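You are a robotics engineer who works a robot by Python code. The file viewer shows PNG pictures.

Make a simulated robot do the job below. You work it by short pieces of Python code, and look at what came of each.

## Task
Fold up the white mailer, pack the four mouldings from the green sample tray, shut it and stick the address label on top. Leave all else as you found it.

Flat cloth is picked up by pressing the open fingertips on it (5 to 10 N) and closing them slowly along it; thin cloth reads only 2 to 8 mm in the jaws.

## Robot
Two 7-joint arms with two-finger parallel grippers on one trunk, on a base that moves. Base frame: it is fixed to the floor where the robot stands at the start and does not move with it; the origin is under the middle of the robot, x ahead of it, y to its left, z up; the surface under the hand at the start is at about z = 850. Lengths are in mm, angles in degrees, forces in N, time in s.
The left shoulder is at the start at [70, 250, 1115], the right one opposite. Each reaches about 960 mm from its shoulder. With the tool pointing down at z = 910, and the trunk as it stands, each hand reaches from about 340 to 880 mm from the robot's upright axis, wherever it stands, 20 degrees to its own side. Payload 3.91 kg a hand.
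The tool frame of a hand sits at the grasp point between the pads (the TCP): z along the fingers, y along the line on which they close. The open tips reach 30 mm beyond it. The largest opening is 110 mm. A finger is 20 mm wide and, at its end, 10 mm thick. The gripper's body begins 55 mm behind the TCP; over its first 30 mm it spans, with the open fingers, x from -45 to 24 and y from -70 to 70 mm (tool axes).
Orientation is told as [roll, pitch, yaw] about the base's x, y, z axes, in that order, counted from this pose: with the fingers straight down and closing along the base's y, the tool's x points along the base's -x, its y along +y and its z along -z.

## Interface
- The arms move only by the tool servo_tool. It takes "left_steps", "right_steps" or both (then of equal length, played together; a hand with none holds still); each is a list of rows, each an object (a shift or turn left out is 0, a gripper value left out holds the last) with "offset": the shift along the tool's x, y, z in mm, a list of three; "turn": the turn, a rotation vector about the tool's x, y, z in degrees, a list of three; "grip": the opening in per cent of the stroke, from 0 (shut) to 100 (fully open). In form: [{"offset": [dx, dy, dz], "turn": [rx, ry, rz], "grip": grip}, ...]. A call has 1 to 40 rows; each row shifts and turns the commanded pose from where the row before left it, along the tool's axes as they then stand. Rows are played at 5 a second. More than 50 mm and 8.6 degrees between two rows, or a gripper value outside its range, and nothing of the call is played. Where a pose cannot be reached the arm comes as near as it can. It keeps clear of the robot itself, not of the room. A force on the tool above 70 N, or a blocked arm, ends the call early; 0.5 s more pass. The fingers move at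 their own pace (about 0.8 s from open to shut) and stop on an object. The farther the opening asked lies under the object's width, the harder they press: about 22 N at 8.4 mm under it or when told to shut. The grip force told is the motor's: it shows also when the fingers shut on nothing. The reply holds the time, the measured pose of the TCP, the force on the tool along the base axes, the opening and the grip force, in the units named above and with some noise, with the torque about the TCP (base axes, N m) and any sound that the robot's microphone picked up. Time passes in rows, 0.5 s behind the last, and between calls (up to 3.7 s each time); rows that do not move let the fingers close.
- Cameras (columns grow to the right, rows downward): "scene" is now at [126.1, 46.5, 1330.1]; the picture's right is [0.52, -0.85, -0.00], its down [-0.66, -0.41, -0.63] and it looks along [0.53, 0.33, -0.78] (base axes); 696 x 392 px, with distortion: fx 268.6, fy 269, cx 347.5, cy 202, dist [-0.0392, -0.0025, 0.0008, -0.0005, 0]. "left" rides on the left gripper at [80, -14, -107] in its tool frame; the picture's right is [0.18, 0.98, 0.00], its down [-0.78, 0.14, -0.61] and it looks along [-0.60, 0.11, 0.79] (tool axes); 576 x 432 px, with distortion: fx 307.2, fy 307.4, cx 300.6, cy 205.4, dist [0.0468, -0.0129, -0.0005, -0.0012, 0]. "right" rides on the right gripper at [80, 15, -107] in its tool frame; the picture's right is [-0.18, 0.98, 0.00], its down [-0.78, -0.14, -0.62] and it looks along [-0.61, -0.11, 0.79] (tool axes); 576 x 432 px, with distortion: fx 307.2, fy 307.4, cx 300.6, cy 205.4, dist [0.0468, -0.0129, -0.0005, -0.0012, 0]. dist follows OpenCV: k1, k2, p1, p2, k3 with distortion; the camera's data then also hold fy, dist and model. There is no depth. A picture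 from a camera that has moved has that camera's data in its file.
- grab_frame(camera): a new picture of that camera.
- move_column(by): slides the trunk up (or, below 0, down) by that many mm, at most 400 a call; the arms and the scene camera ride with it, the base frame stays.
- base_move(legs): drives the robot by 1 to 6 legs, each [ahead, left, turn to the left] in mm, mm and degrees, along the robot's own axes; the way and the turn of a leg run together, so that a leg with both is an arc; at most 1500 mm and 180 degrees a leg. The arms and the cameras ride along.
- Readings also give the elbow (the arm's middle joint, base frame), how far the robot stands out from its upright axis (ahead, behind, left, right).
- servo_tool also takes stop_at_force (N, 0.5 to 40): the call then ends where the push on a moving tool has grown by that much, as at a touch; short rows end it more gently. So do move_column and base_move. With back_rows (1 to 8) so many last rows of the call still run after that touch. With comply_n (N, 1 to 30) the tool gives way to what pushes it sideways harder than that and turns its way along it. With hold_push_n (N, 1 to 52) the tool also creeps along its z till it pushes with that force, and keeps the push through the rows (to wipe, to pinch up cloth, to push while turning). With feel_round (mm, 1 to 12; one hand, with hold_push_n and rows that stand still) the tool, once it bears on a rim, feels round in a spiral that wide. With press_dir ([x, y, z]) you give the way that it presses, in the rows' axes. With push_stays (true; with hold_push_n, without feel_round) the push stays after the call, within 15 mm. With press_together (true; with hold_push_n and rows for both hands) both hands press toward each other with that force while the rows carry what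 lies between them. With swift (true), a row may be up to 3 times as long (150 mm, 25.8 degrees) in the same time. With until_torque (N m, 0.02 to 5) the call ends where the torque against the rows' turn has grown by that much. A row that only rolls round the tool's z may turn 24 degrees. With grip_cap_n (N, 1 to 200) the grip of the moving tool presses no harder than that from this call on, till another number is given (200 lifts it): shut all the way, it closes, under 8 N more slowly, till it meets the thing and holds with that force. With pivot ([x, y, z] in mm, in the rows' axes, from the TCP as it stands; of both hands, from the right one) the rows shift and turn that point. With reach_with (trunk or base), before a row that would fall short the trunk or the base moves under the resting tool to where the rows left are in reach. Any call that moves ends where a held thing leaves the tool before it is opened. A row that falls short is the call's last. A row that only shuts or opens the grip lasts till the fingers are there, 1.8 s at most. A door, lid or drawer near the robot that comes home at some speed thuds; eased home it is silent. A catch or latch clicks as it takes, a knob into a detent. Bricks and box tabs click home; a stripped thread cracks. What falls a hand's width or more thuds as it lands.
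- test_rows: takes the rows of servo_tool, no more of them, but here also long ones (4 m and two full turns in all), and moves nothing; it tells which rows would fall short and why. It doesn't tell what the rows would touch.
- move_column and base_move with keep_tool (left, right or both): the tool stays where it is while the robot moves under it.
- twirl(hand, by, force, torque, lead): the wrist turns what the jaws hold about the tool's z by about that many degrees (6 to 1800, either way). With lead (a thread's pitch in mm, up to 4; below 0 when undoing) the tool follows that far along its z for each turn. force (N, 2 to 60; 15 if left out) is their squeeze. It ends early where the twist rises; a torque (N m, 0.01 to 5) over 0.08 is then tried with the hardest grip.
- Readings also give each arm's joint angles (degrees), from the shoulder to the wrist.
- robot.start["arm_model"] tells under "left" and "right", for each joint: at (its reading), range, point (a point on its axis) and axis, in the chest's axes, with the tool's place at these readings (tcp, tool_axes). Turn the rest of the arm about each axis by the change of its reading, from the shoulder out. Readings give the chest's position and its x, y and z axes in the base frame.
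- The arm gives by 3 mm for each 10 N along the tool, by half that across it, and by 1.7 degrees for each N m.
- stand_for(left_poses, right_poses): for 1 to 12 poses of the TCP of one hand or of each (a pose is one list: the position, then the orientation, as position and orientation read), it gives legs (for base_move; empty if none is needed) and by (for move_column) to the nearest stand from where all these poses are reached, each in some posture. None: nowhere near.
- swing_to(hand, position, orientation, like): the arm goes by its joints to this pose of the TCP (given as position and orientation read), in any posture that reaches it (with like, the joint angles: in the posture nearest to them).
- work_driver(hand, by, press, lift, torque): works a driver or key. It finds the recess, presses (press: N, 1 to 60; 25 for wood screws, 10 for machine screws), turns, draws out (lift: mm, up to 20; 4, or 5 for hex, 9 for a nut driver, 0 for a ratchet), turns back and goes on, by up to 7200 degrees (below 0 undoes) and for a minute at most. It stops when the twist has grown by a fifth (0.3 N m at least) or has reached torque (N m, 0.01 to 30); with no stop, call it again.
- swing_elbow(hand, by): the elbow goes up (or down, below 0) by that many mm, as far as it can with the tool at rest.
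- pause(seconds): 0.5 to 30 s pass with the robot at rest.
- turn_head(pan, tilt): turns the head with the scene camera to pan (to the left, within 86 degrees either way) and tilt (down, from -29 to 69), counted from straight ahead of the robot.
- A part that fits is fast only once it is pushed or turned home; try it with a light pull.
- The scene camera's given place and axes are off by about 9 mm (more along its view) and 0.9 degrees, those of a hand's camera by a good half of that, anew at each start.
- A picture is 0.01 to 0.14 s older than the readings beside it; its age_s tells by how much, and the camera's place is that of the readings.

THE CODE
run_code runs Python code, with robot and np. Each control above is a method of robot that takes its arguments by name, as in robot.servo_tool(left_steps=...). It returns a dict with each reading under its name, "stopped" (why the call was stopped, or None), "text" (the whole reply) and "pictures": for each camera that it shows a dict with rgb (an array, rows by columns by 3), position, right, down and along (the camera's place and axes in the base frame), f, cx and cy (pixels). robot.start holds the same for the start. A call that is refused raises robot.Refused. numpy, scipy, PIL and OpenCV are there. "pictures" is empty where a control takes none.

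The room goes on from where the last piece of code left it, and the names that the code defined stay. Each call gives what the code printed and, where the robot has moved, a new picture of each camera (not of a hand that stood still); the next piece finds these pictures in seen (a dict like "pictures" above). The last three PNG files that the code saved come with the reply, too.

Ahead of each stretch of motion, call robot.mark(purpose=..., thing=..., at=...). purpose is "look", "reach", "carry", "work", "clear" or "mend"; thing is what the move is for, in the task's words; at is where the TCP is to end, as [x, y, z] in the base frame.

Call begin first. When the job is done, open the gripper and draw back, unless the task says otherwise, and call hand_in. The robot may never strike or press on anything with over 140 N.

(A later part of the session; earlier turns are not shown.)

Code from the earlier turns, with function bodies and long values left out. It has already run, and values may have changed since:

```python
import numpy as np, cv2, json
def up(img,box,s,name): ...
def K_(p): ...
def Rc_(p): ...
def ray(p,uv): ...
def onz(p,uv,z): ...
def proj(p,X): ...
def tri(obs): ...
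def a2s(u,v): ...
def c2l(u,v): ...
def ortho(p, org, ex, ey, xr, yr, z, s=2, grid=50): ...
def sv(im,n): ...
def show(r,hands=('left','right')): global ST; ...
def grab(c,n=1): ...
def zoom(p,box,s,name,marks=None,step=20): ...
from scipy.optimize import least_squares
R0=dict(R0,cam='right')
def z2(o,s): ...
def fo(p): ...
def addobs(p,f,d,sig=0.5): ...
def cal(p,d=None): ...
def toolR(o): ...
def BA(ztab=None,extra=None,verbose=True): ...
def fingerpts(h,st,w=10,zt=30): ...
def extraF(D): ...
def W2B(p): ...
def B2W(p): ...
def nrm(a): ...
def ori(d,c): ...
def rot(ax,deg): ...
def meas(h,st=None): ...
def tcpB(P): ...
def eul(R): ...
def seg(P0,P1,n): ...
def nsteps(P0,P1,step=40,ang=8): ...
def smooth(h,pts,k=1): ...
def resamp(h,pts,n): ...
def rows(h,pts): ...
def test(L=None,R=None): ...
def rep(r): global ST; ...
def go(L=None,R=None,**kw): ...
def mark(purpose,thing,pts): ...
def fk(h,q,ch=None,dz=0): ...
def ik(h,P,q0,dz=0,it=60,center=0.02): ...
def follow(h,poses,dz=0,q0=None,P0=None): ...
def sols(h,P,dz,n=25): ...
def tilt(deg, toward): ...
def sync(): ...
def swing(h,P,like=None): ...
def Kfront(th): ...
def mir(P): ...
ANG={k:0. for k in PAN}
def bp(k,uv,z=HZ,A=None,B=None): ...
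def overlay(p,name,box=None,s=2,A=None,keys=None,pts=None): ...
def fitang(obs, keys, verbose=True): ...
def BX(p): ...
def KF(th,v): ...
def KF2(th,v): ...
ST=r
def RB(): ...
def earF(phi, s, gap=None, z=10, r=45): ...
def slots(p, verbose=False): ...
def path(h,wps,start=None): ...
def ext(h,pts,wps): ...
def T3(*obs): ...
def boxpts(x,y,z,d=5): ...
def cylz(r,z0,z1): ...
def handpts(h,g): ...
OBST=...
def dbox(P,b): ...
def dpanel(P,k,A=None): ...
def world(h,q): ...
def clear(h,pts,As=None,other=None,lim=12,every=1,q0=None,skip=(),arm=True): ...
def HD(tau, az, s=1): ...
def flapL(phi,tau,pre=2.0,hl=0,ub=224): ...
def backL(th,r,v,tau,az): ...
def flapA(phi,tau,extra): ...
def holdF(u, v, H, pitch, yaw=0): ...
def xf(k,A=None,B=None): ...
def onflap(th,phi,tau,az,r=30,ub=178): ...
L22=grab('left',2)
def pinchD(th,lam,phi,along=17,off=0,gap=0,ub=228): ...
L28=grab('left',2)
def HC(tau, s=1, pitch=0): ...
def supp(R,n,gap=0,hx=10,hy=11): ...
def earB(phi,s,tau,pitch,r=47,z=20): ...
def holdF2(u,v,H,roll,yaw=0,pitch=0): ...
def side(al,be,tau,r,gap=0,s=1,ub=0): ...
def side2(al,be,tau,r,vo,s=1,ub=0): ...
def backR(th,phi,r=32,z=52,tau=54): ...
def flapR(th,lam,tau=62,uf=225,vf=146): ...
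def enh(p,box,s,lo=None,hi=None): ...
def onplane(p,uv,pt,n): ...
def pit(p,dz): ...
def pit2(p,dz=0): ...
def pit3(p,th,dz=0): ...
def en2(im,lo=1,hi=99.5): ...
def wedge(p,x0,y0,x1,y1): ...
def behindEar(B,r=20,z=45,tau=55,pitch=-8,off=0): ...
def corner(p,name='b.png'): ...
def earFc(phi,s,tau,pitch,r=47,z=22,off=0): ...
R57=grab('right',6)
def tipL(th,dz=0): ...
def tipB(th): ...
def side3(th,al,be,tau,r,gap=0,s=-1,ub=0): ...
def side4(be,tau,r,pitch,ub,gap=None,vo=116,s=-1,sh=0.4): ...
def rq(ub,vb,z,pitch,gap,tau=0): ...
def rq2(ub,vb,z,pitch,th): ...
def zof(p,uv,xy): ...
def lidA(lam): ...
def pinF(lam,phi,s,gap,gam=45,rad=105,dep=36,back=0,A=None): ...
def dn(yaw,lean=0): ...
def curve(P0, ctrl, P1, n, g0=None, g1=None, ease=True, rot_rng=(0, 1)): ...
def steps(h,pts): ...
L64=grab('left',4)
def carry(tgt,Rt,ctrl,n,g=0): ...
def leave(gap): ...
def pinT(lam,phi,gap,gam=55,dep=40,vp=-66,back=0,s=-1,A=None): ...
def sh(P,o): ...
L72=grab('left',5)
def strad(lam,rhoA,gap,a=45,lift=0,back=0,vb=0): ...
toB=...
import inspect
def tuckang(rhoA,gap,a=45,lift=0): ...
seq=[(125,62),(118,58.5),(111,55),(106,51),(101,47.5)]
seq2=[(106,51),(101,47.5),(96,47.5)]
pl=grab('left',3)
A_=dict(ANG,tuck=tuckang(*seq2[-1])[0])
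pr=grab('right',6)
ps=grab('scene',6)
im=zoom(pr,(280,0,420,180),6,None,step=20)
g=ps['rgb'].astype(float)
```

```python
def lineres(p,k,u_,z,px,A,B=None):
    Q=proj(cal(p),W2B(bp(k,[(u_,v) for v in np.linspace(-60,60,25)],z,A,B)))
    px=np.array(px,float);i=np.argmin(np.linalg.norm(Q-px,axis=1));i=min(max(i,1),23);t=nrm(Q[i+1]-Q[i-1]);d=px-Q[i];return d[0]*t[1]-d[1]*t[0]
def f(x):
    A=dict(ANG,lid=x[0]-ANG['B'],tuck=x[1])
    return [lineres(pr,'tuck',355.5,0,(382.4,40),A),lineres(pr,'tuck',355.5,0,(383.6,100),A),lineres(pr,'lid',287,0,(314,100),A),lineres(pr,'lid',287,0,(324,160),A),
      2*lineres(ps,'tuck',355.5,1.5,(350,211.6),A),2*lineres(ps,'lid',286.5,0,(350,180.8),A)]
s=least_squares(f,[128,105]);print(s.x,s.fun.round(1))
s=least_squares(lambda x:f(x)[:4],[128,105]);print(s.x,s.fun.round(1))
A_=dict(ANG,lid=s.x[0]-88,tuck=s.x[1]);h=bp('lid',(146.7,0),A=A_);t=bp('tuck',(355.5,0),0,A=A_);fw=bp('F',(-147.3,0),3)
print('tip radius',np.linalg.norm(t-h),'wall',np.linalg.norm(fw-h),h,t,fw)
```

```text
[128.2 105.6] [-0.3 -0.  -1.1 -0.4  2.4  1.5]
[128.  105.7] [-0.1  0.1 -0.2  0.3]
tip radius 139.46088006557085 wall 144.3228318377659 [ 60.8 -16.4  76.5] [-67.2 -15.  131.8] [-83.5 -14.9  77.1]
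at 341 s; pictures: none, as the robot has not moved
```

```python
P1=[strad(l,r_,47.5) for l,r_ in [(130,94.5),(134,93.5),(138.5,93.5),(143,93.5),(147,93.5)]]
P2=[strad(l,93.5,47.5) for l in (150,153,156,159,161)]
steps('right',P1+P2); t=test(R=P1+P2)
mark('work','white mailer: lid',P2)
r=go(R=P1)
ps=grab('scene',4); pr=grab('right',4)
A_=dict(lidA(147),tuck=109)
overlay(ps,'s.png',box=(290,150,430,270),s=8,A=A_,keys=['lid','tuck','F']); overlay(pr,'r.png',s=2,A=A_,keys=['lid','tuck','F'])
```

```text
right 10 max step 10.3 mm 4.5 deg
10 every row is in reach
t 343.0 stopped: None
  left tip [ 71.9 -16.3  56.1] err [-0.7 -3.3 -1.4] 0.4deg F [ 1.7 -0.6 -0.7] gap 0.0 gf 17.4 q [  83    4 -109   48  128  -84  -50]
  right tip [-40.7 -16.  124. ] err [-0.5 -0.7  0.4] 0.3deg F [-1.9  0.5  2.5] gap 48.8 gf 2.6 q [  90   22 -103  111   73  -78    3]
  > right joints allow a turn about the tool's z of: [190.0, -170.0]
at 343 s; pictures: scene, right, s.png, r.png
```

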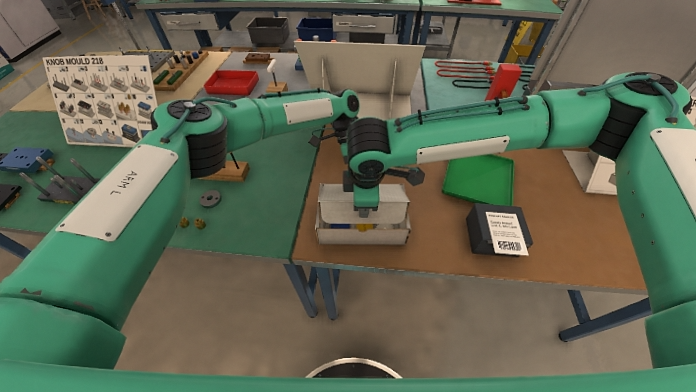

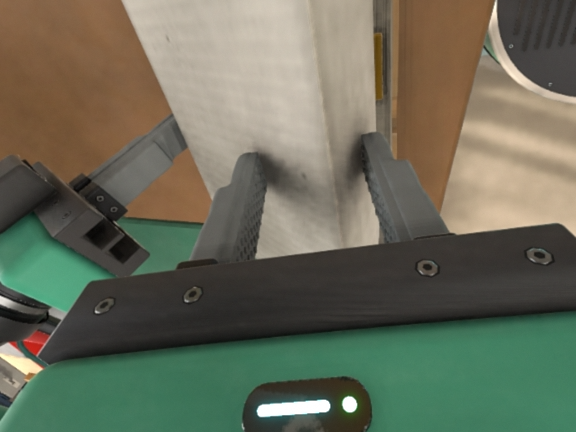

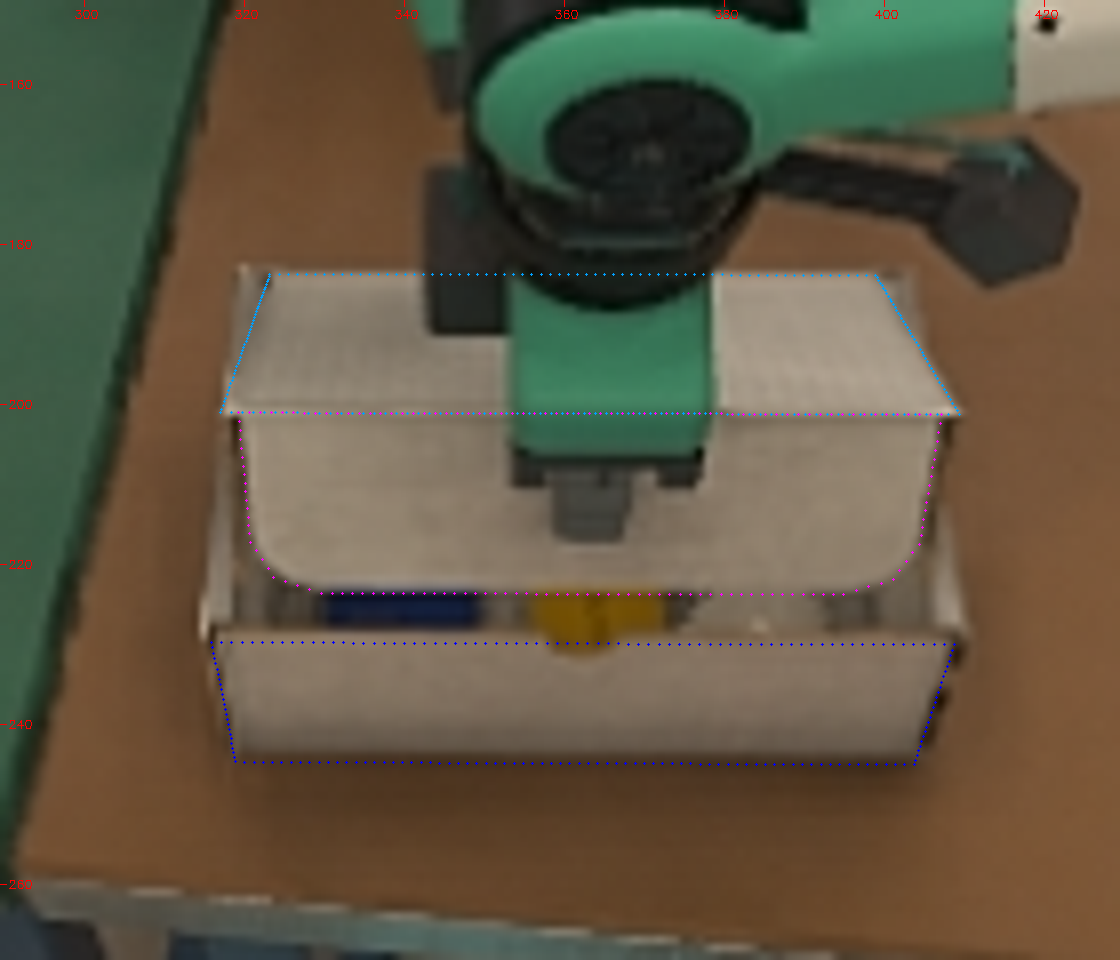

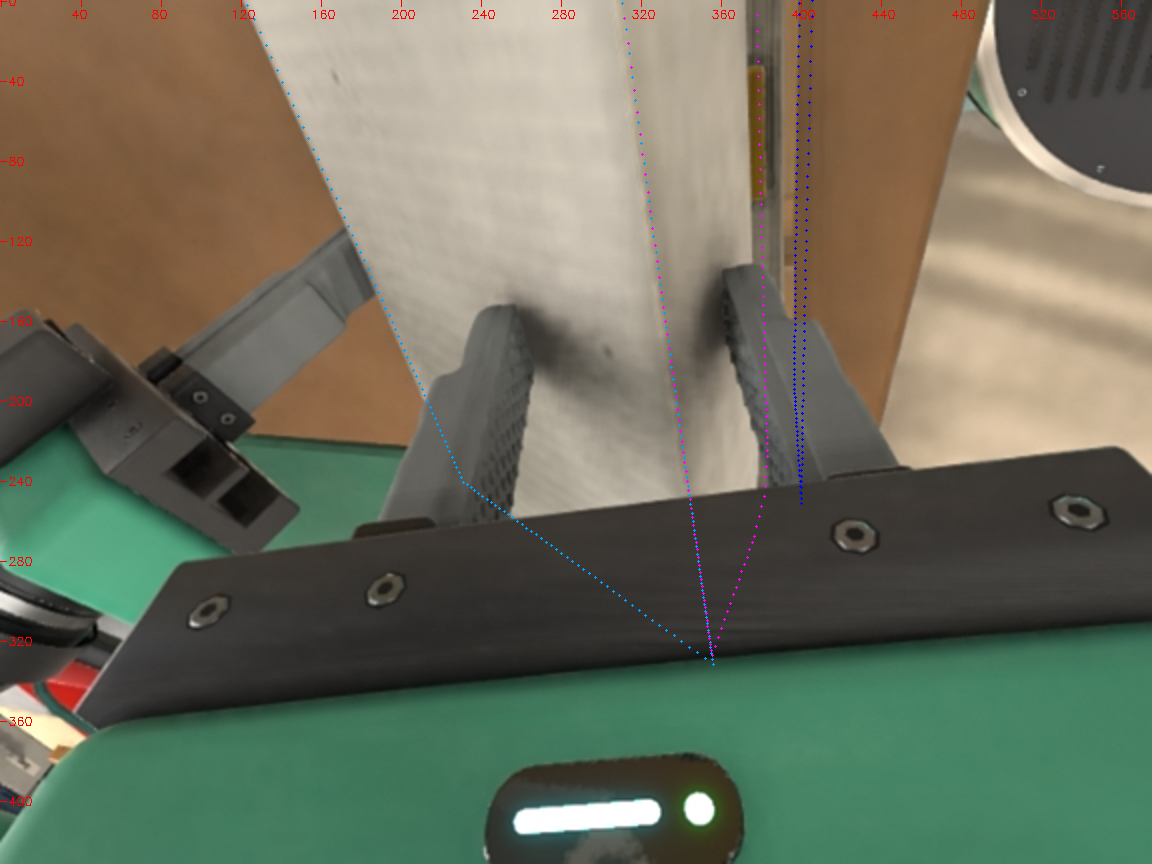

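```python
r=go(R=P2,stop_at_force=9)
ps=grab('scene',4); pr=grab('right',4)
A_=dict(lidA(161),tuck=111)
overlay(ps,'s.png',box=(290,150,430,270),s=8,A=A_,keys=['lid','tuck','F']); overlay(pr,'r.png',s=2,A=A_,keys=['lid','tuck','F'])
```

```text
t 344.7 stopped: None
  left tip [ 71.5 -15.7  57.2] err [-1.1 -2.7 -0.3] 0.4deg F [ 3.2 -1.4  1.8] gap 0.0 gf 17.0 q [  84    4 -111   48  130  -84  -50]
  right tip [-49.1 -15.5  97.1] err [-0.6 -0.3 -0.7] 0.3deg F [-2.   0.3  2.6] gap 49.2 gf 2.6 q [  90   20 -109  118   54  -80   17]
  > right joints allow a turn about the tool's z of: [230.0, -210.0]
at 345 s; pictures: scene, right, s.png, r.png
```

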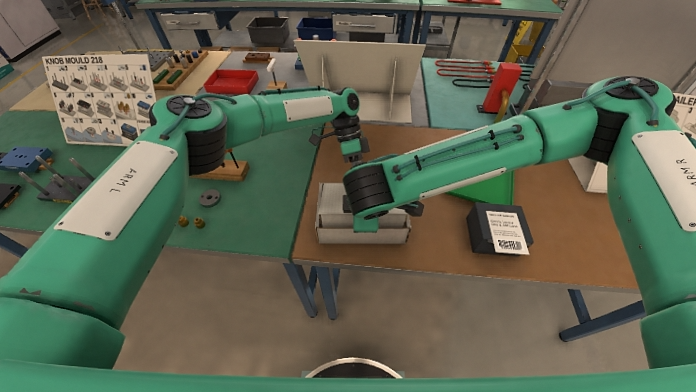

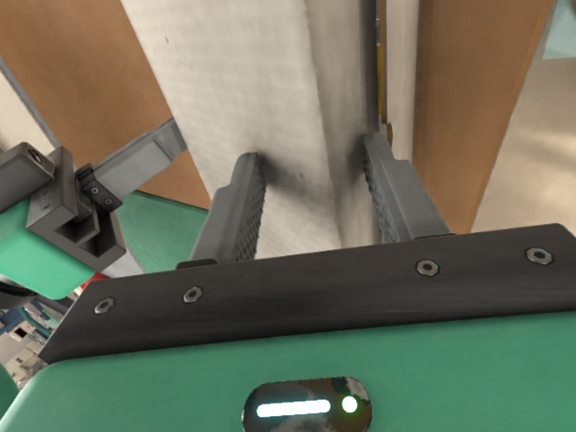

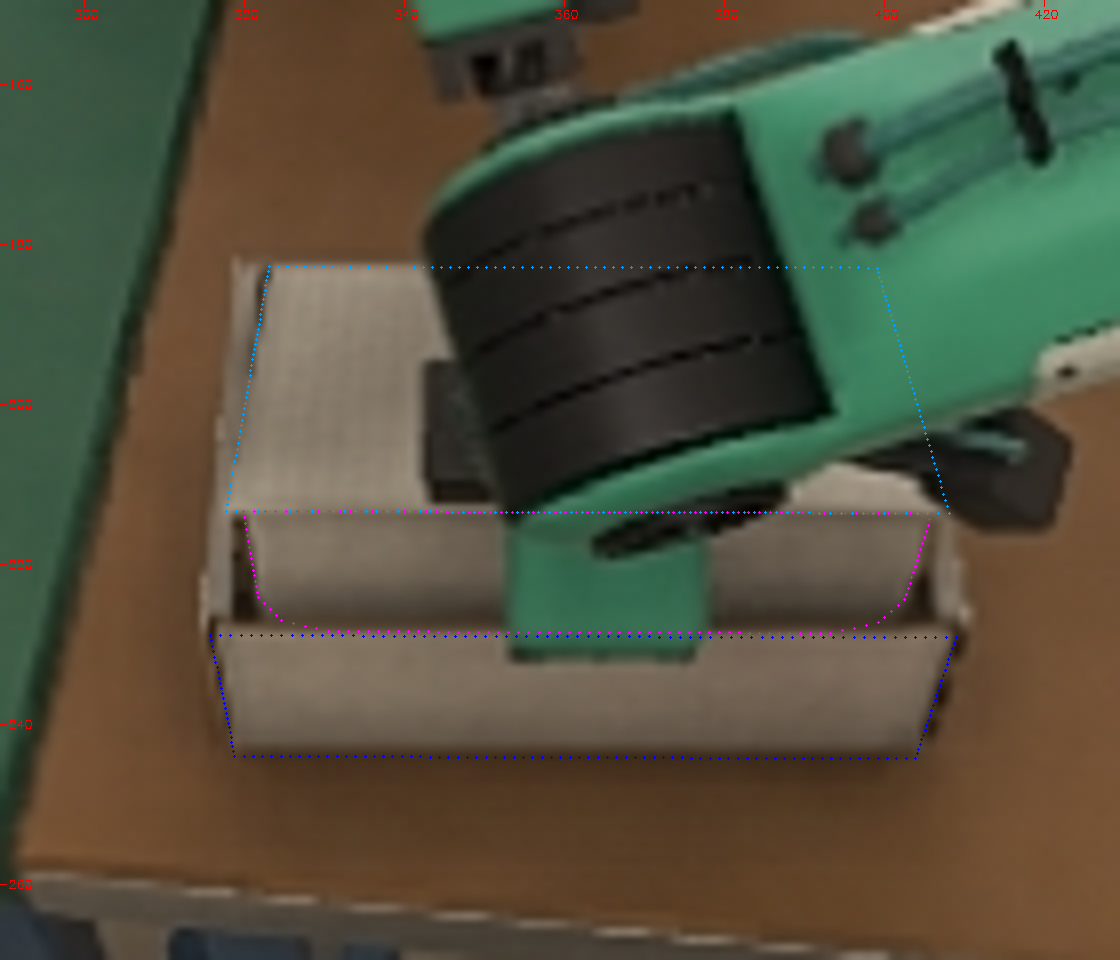

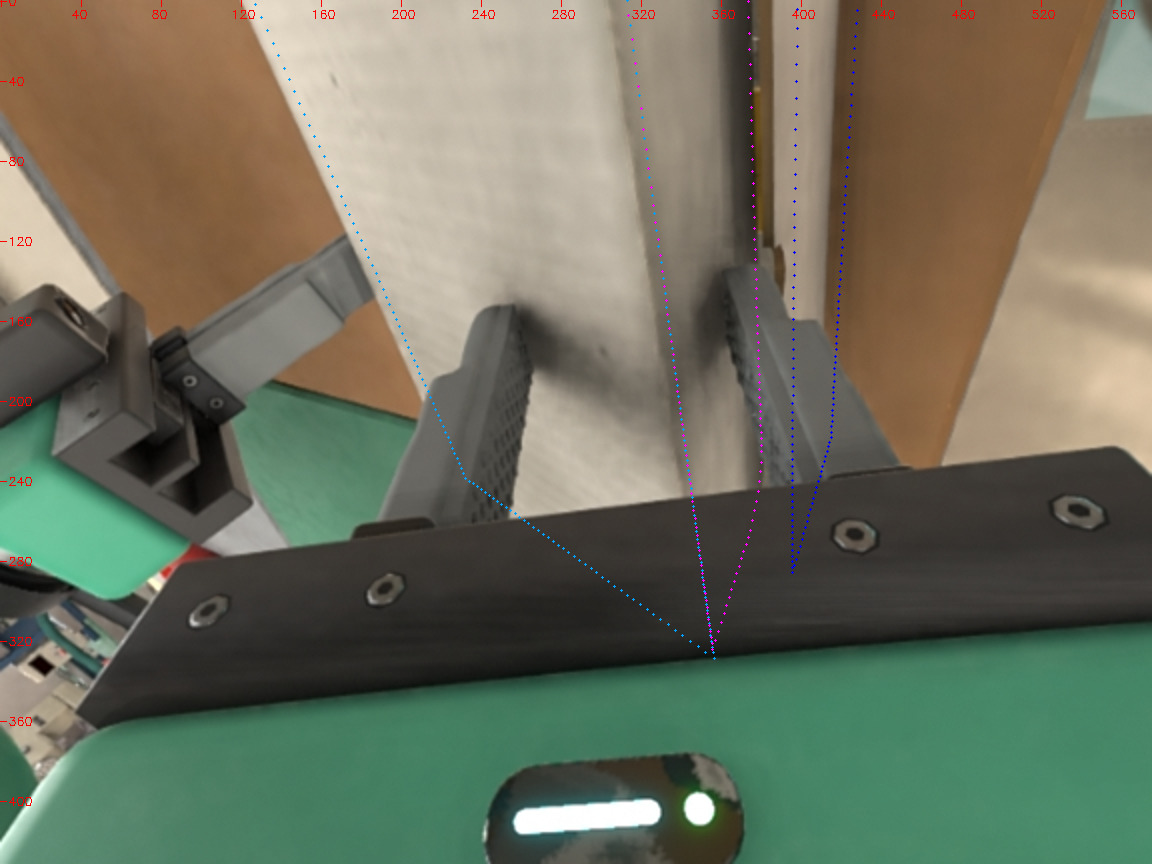

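```python
P3=[strad(l,93.5,g,a=a) for l,g,a in [(161,52,39),(161,61,33),(162,71,30),(165,80,29),(169,80,28),(173,80,27),(176.5,80,26),(179,80,25)]]
steps('right',P3); t=test(R=P3)
mark('work','white mailer: lid',P3)
r=go(R=P3,stop_at_force=12)
ps=grab('scene',4); pr=grab('right',4); pl=grab('left',4)
A_=dict(lidA(179),tuck=90)
overlay(ps,'s.png',box=(290,150,430,270),s=8,A=A_,keys=['lid','F']); overlay(pr,'r.png',s=2,A=A_,keys=['lid','F']); overlay(pl,'l.png',s=2,A=A_,keys=['lid','B'])
```

```text
right 8 max step 9.7 mm 6.0 deg
8 every row is in reach
t 347.4 stopped: None
  left tip [ 71.  -15.4  55.8] err [-1.6 -2.4 -1.7] 0.4deg F [0.4 0.3 0.1] gap 0.0 gf 17.1 q [  83    4 -111   47  130  -84  -51]
  right tip [-68.6 -15.   64.3] err [0.6 0.  1.2] 0.4deg F [1.  0.1 3.5] gap 80.1 gf 1.2 q [  86   19 -112  118   51  -79   19]
  > right joints allow a turn about the tool's z of: [230.0, -220.0]
at 347 s; pictures: scene, right, s.png, r.png, l.png
```

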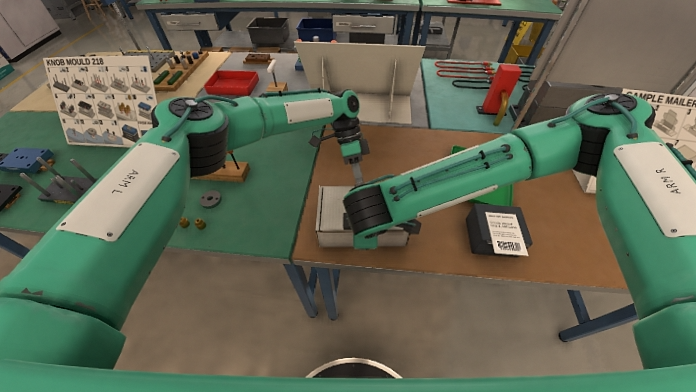

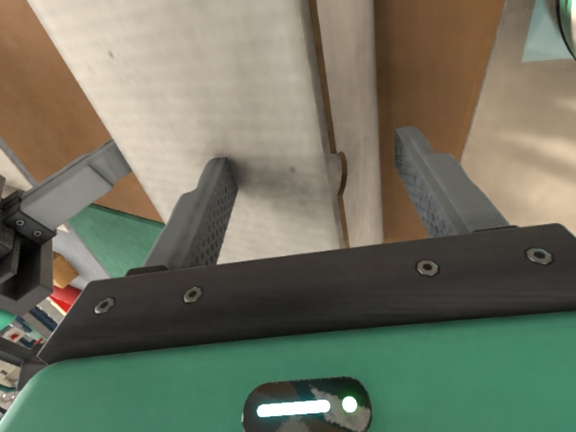

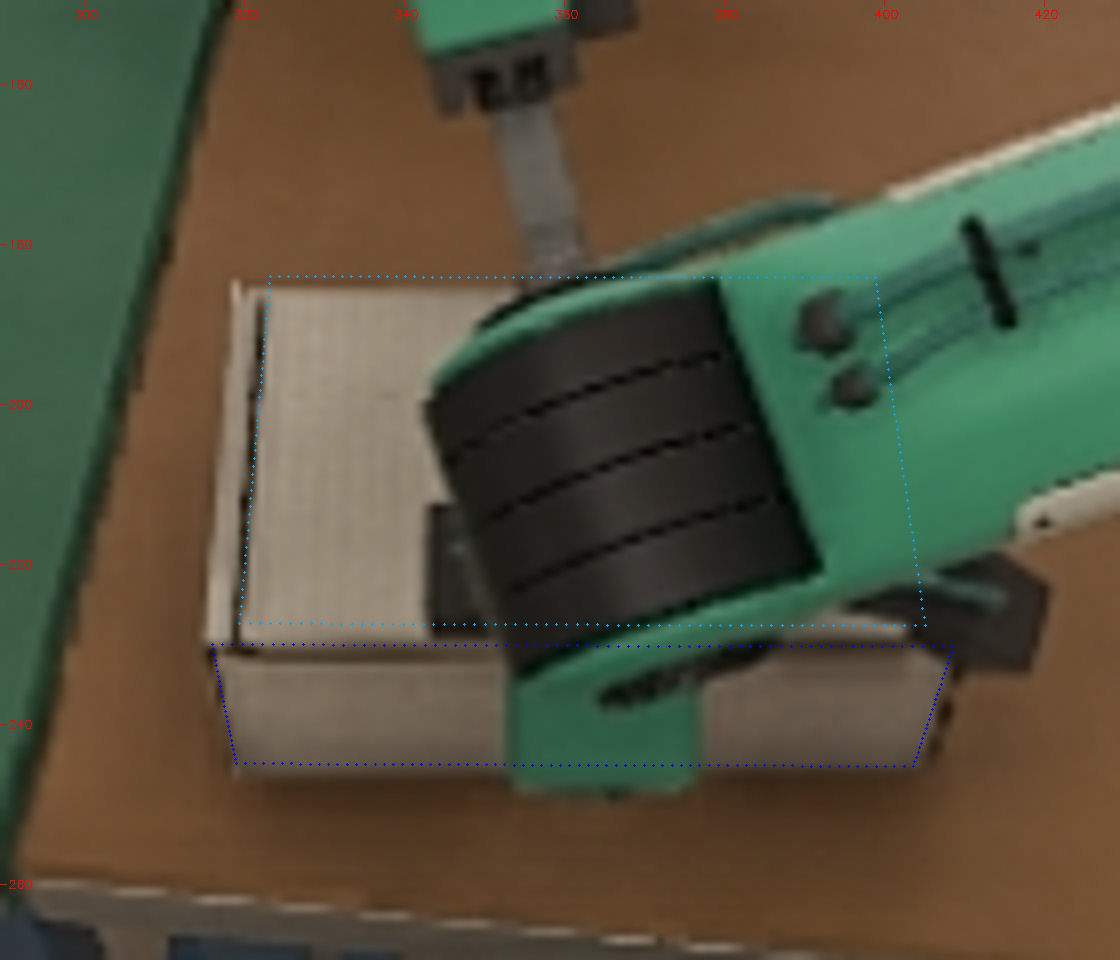

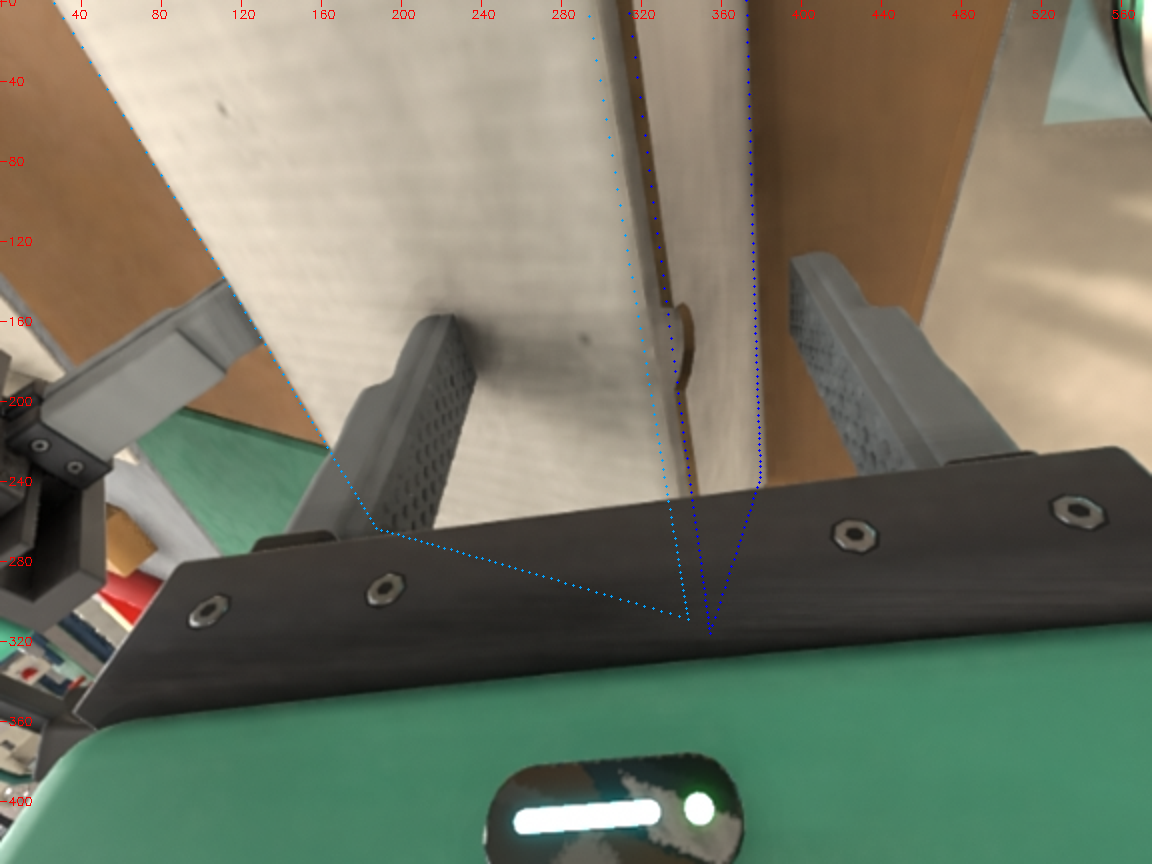

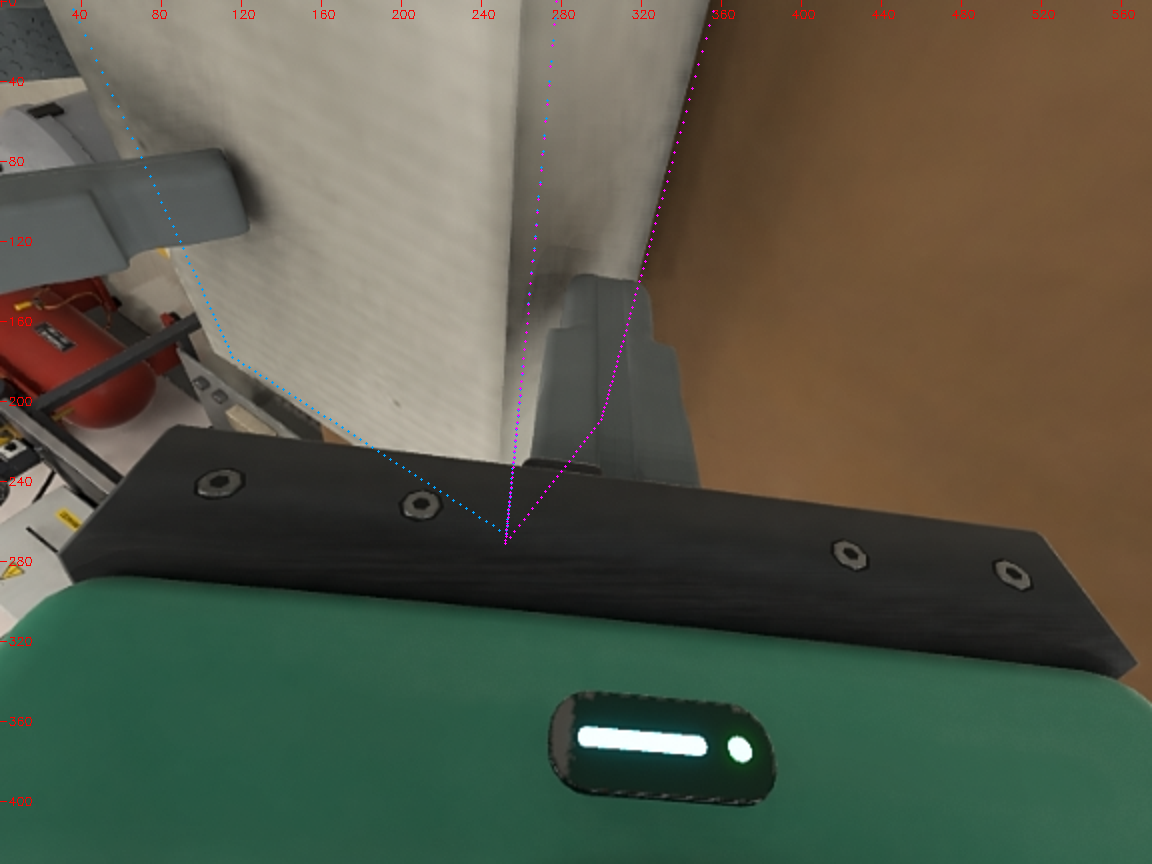

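```python
P4=[strad(l,93.5,80,a=a) for l,a in [(180,24),(181,23),(181.8,22.2)]]
mark('work','white mailer: lid',P4)
r=go(R=P4,stop_at_force=6)
rep(robot.pause(seconds=4))
ps=grab('scene',4); pr=grab('right',4); pl=grab('left',4)
sv(zoom(ps,(290,150,430,270),8,None,step=20),'s.png'); sv(zoom(pr,(0,0,576,300),2,None,step=40),'r.png'); sv(zoom(pl,(0,0,576,300),2,None,step=40),'l.png')
```

```text
t 348.3 stopped: None
  left tip [ 71.1 -15.3  55.8] err [-1.6 -2.3 -1.7] 0.4deg F [-0.1  0.4 -0.7] gap 0.0 gf 17.3 q [  83    4 -111   47  130  -84  -51]
  right tip [-69.8 -16.4  59.5] err [-0.6 -1.4  1. ] 0.4deg F [0.3 0.1 2.3] gap 80.5 gf 0.2 q [  85   19 -112  118   50  -78   19]
  > right joints allow a turn about the tool's z of: [230.0, -220.0]
t 352.3 stopped: None
  left tip [ 71.1 -15.3  55.8] err [-1.6 -2.3 -1.7] 0.4deg F [ 0.3  0.2 -0.3] gap 0.0 gf 16.9 q [  83    4 -111   47  130  -84  -51]
  right tip [-69.8 -16.4  59.4] err [-0.6 -1.4  0.9] 0.4deg F [ 0.4 -0.   3. ] gap 80.5 gf 0.5 q [  85   19 -112  118   50  -78   19]
  > left_mean force: [-0.04, 0.05, 0.0]
  > right_mean force: [0.34, 0.15, 2.93]
at 352 s; pictures: scene, right, s.png, r.png, l.png
```

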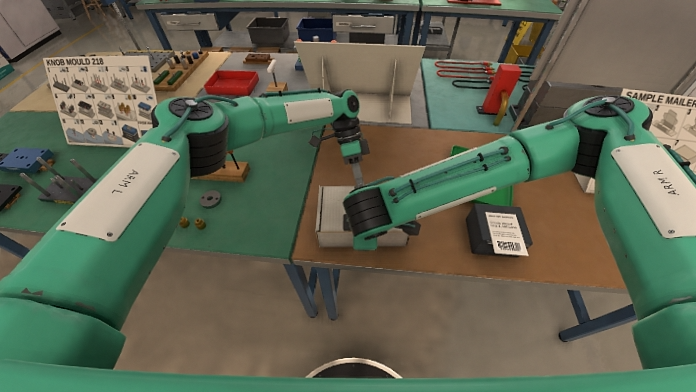

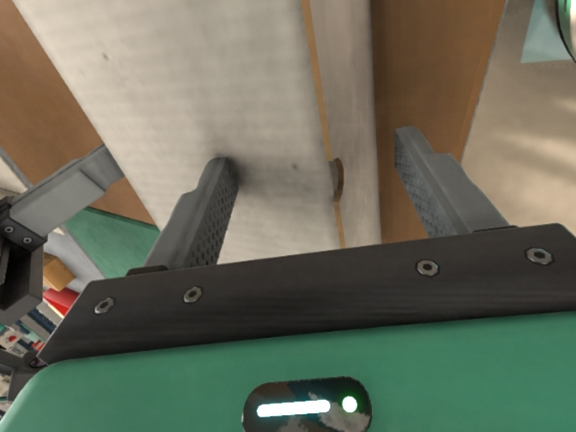

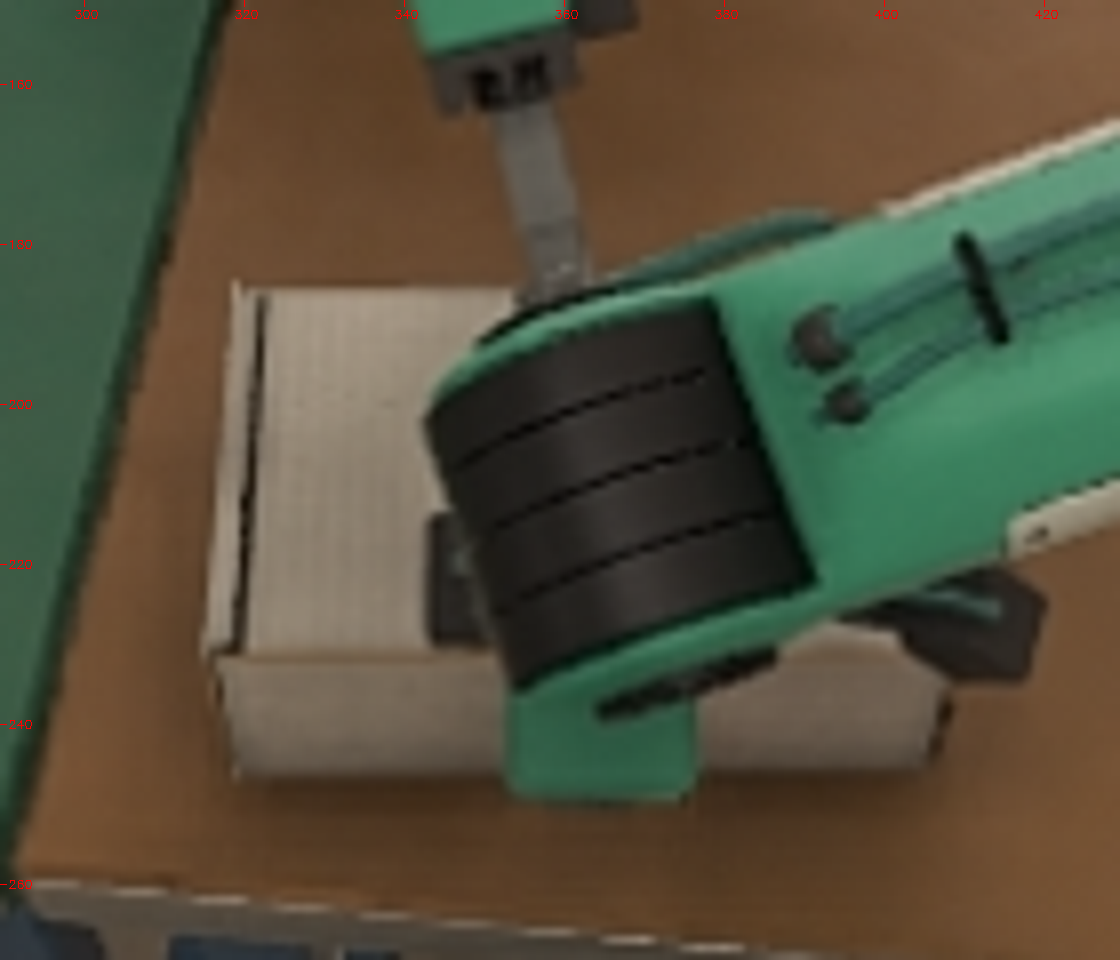

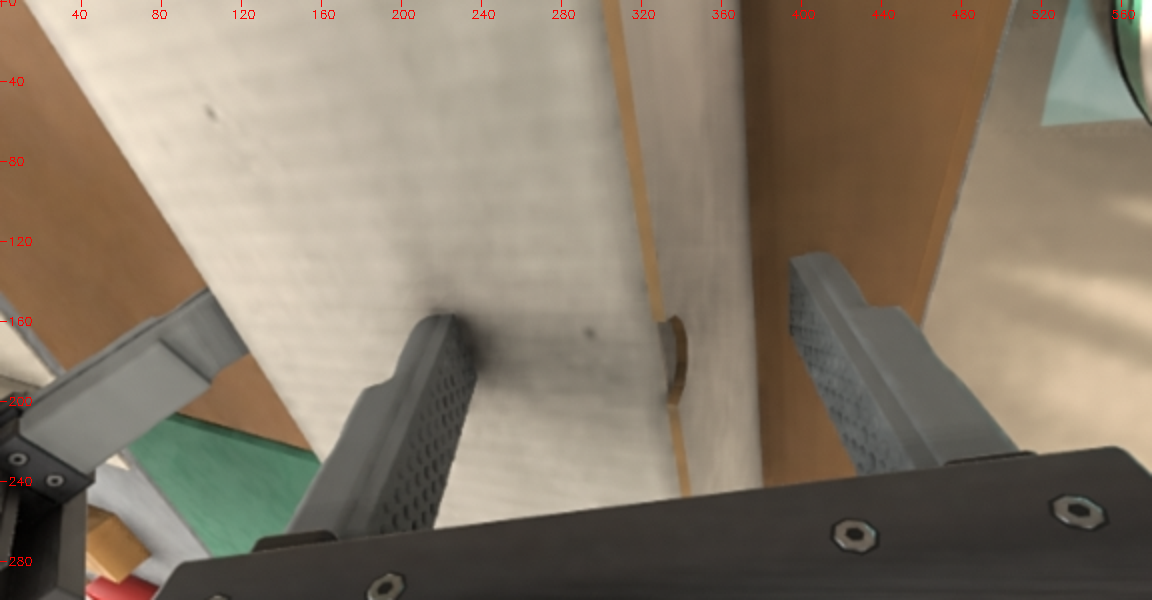

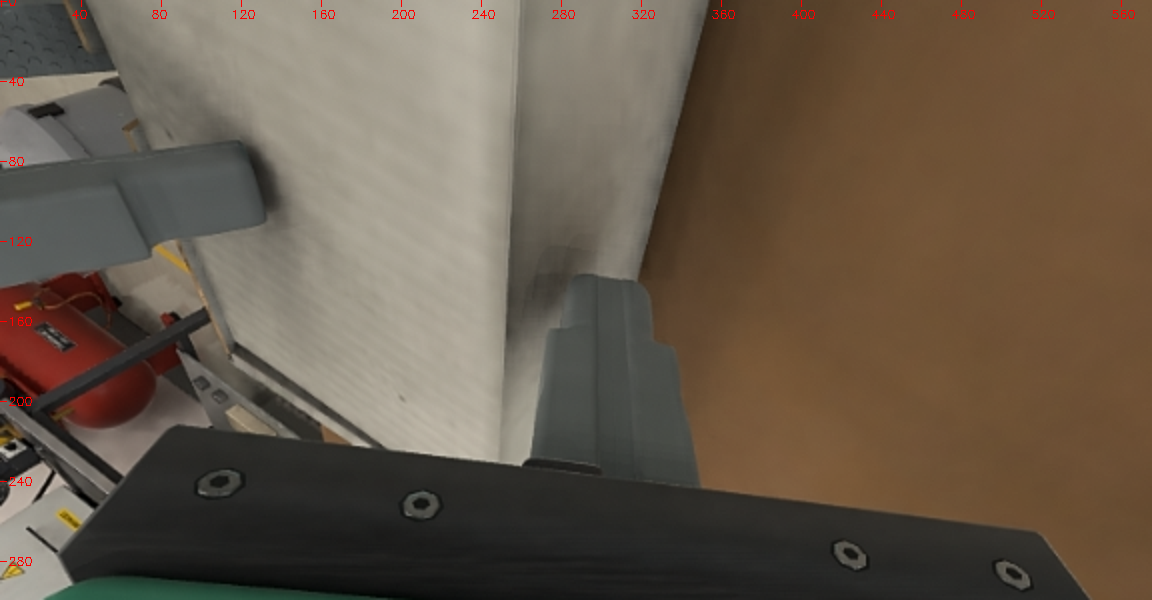

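```python
ps=grab('scene',12)
Lc=np.array([(-31,-329,74.5),(-40,-404,74.5),(-153,-392,74.5),(-146,-315,74.5)])
im=zoom(ps,(455,190,545,270),12,None,step=10)
for u,v in proj(cal(ps),W2B(Lc)): cv2.drawMarker(im,(int((u-455+.5)*12),int((v-190+.5)*12)),(255,0,0),cv2.MARKER_CROSS,15,1)
sv(im,'s.png')
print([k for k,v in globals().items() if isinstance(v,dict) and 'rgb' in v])
print(OBST)
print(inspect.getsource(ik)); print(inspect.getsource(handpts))
print(ST['text'])
```

```text
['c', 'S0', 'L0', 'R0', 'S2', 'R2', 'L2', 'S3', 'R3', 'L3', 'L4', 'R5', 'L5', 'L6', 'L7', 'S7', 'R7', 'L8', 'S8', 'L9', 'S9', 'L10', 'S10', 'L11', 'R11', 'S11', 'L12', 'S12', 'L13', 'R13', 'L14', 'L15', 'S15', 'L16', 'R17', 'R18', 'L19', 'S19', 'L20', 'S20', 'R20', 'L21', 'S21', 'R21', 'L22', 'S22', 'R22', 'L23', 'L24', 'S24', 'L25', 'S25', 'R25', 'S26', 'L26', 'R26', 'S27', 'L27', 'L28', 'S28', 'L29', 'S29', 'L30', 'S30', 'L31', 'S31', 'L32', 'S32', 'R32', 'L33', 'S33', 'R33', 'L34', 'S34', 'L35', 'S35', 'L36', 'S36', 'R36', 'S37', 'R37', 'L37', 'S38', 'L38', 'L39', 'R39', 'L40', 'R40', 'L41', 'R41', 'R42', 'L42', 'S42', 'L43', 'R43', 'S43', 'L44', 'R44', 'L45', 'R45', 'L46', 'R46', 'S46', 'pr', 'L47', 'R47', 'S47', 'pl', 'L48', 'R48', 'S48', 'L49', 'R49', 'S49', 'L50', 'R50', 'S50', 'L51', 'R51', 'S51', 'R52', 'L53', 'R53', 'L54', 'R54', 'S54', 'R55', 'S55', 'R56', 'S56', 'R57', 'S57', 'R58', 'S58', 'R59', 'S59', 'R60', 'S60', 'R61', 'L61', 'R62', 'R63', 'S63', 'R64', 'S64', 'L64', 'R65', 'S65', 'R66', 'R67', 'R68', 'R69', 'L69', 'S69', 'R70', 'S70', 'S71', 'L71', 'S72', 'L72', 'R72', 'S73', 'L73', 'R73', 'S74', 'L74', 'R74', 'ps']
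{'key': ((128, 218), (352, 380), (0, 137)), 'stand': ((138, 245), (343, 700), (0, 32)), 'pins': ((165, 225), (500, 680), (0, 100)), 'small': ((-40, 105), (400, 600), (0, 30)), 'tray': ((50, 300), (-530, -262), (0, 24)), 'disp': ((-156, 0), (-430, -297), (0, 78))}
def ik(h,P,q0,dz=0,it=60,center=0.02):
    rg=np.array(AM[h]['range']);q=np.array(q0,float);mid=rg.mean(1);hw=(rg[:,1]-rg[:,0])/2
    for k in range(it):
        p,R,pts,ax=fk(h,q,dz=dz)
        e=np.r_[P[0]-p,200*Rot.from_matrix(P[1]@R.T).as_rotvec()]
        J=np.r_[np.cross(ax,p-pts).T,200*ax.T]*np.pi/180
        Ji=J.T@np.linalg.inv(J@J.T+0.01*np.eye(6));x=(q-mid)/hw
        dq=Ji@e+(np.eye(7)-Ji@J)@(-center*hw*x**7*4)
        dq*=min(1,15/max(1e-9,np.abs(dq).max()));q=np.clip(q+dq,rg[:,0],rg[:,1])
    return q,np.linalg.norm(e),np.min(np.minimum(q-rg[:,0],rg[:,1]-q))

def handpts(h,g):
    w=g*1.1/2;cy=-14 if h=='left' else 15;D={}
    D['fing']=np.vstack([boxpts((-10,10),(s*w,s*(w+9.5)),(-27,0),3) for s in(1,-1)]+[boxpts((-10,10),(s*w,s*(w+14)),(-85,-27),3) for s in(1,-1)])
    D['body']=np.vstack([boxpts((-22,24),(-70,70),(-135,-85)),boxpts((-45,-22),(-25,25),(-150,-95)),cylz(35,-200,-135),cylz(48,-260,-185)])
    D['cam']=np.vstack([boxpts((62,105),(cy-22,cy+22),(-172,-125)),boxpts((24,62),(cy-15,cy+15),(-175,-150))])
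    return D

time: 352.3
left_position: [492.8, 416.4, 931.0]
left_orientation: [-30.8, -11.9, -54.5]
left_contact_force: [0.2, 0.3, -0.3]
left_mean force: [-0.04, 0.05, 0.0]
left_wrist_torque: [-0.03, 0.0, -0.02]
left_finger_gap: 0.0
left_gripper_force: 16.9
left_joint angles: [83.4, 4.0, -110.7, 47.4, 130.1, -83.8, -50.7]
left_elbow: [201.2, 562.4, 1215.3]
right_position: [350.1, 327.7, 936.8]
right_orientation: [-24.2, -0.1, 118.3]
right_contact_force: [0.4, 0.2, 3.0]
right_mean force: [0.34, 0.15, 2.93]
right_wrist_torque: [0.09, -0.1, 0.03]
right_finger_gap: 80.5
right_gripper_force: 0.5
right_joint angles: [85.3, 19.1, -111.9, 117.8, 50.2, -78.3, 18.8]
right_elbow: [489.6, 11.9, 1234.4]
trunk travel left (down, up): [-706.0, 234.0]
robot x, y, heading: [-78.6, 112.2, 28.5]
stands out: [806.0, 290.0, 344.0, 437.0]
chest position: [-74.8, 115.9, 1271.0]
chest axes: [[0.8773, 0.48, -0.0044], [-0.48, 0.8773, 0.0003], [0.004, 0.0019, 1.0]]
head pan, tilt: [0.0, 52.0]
at 352 s; pictures: s.png
```

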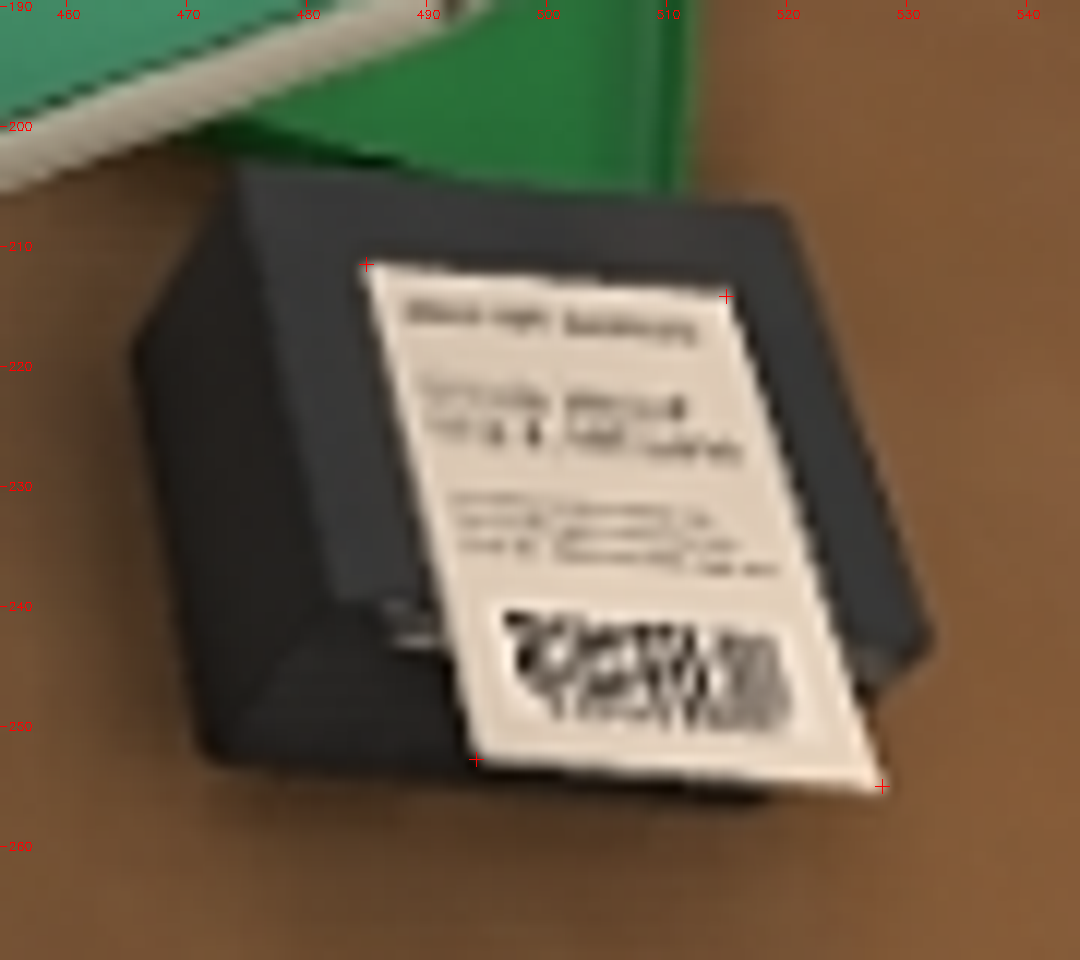

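```python
cand=[]
for k,v in list(globals().items()):
    if isinstance(v,dict) and 'rgb' in v and k[0] in 'RL' and 'cam' in v:
        c_=cal(v);Q=W2B(Lc);cc=(Q-c_['position'])@Rc_(c_)
        if (cc[:,2]>20).all() and (np.hypot(cc[:,0],cc[:,1])<1.4*cc[:,2]).any():
            uv=proj(c_,Q);ins=((uv[:,0]>0)&(uv[:,0]<576)&(uv[:,1]>0)&(uv[:,1]<250)).sum()
            if ins>=2: cand.append((k,ins,cc[:,2].mean().round(),B2W(c_['position']).round()))
for c_ in cand: print(c_)
```

```text
('R0', np.int64(2), np.float64(273.0), array([-105., -370.,  415.]))
('L15', np.int64(2), np.float64(613.0), array([227., 288., 104.]))
('L22', np.int64(4), np.float64(656.0), array([151., 247., 160.]))
('L28', np.int64(4), np.float64(571.0), array([ 21., 321., 139.]))
('R57', np.int64(2), np.float64(110.0), array([-108., -385.,  211.]))
('R58', np.int64(2), np.float64(108.0), array([-106., -384.,  211.]))
('L64', np.int64(4), np.float64(623.0), array([ 56., 304., 282.]))
('L69', np.int64(4), np.float64(623.0), array([ 56., 305., 283.]))
('L71', np.int64(4), np.float64(623.0), array([ 56., 304., 283.]))
('L72', np.int64(4), np.float64(676.0), array([ 91., 312., 280.]))
at 352 s; pictures: none, as the robot has not moved
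```

```python
def mk(p,box,s,name,pts):
    im=zoom(p,box,s,None,step=40 if s<4 else 10)
    for u,v in proj(cal(p),W2B(pts)): cv2.drawMarker(im,(int((u-box[0]+.5)*s),int((v-box[1]+.5)*s)),(255,0,0),cv2.MARKER_CROSS,11,1)
    if name: sv(im,name)
    return im
mk(R57,(0,0,576,432),2,'a.png',Lc); mk(R0,(0,0,576,432),2,'b.png',Lc)
ims=[]
for p in (L22,L28,L64,L72):
    uv=proj(cal(p),W2B(Lc)).mean(0).astype(int);b=(max(0,uv[0]-45),max(0,uv[1]-45));b=(min(b[0],576-90),min(b[1],432-90));ims.append(mk(p,(b[0],b[1],b[0]+90,b[1]+90),6,None,Lc))
sv(np.vstack([np.hstack(ims[:2]),np.hstack(ims[2:])]),'c.png')
```

```text
at 352 s; pictures: a.png, b.png, c.png
```

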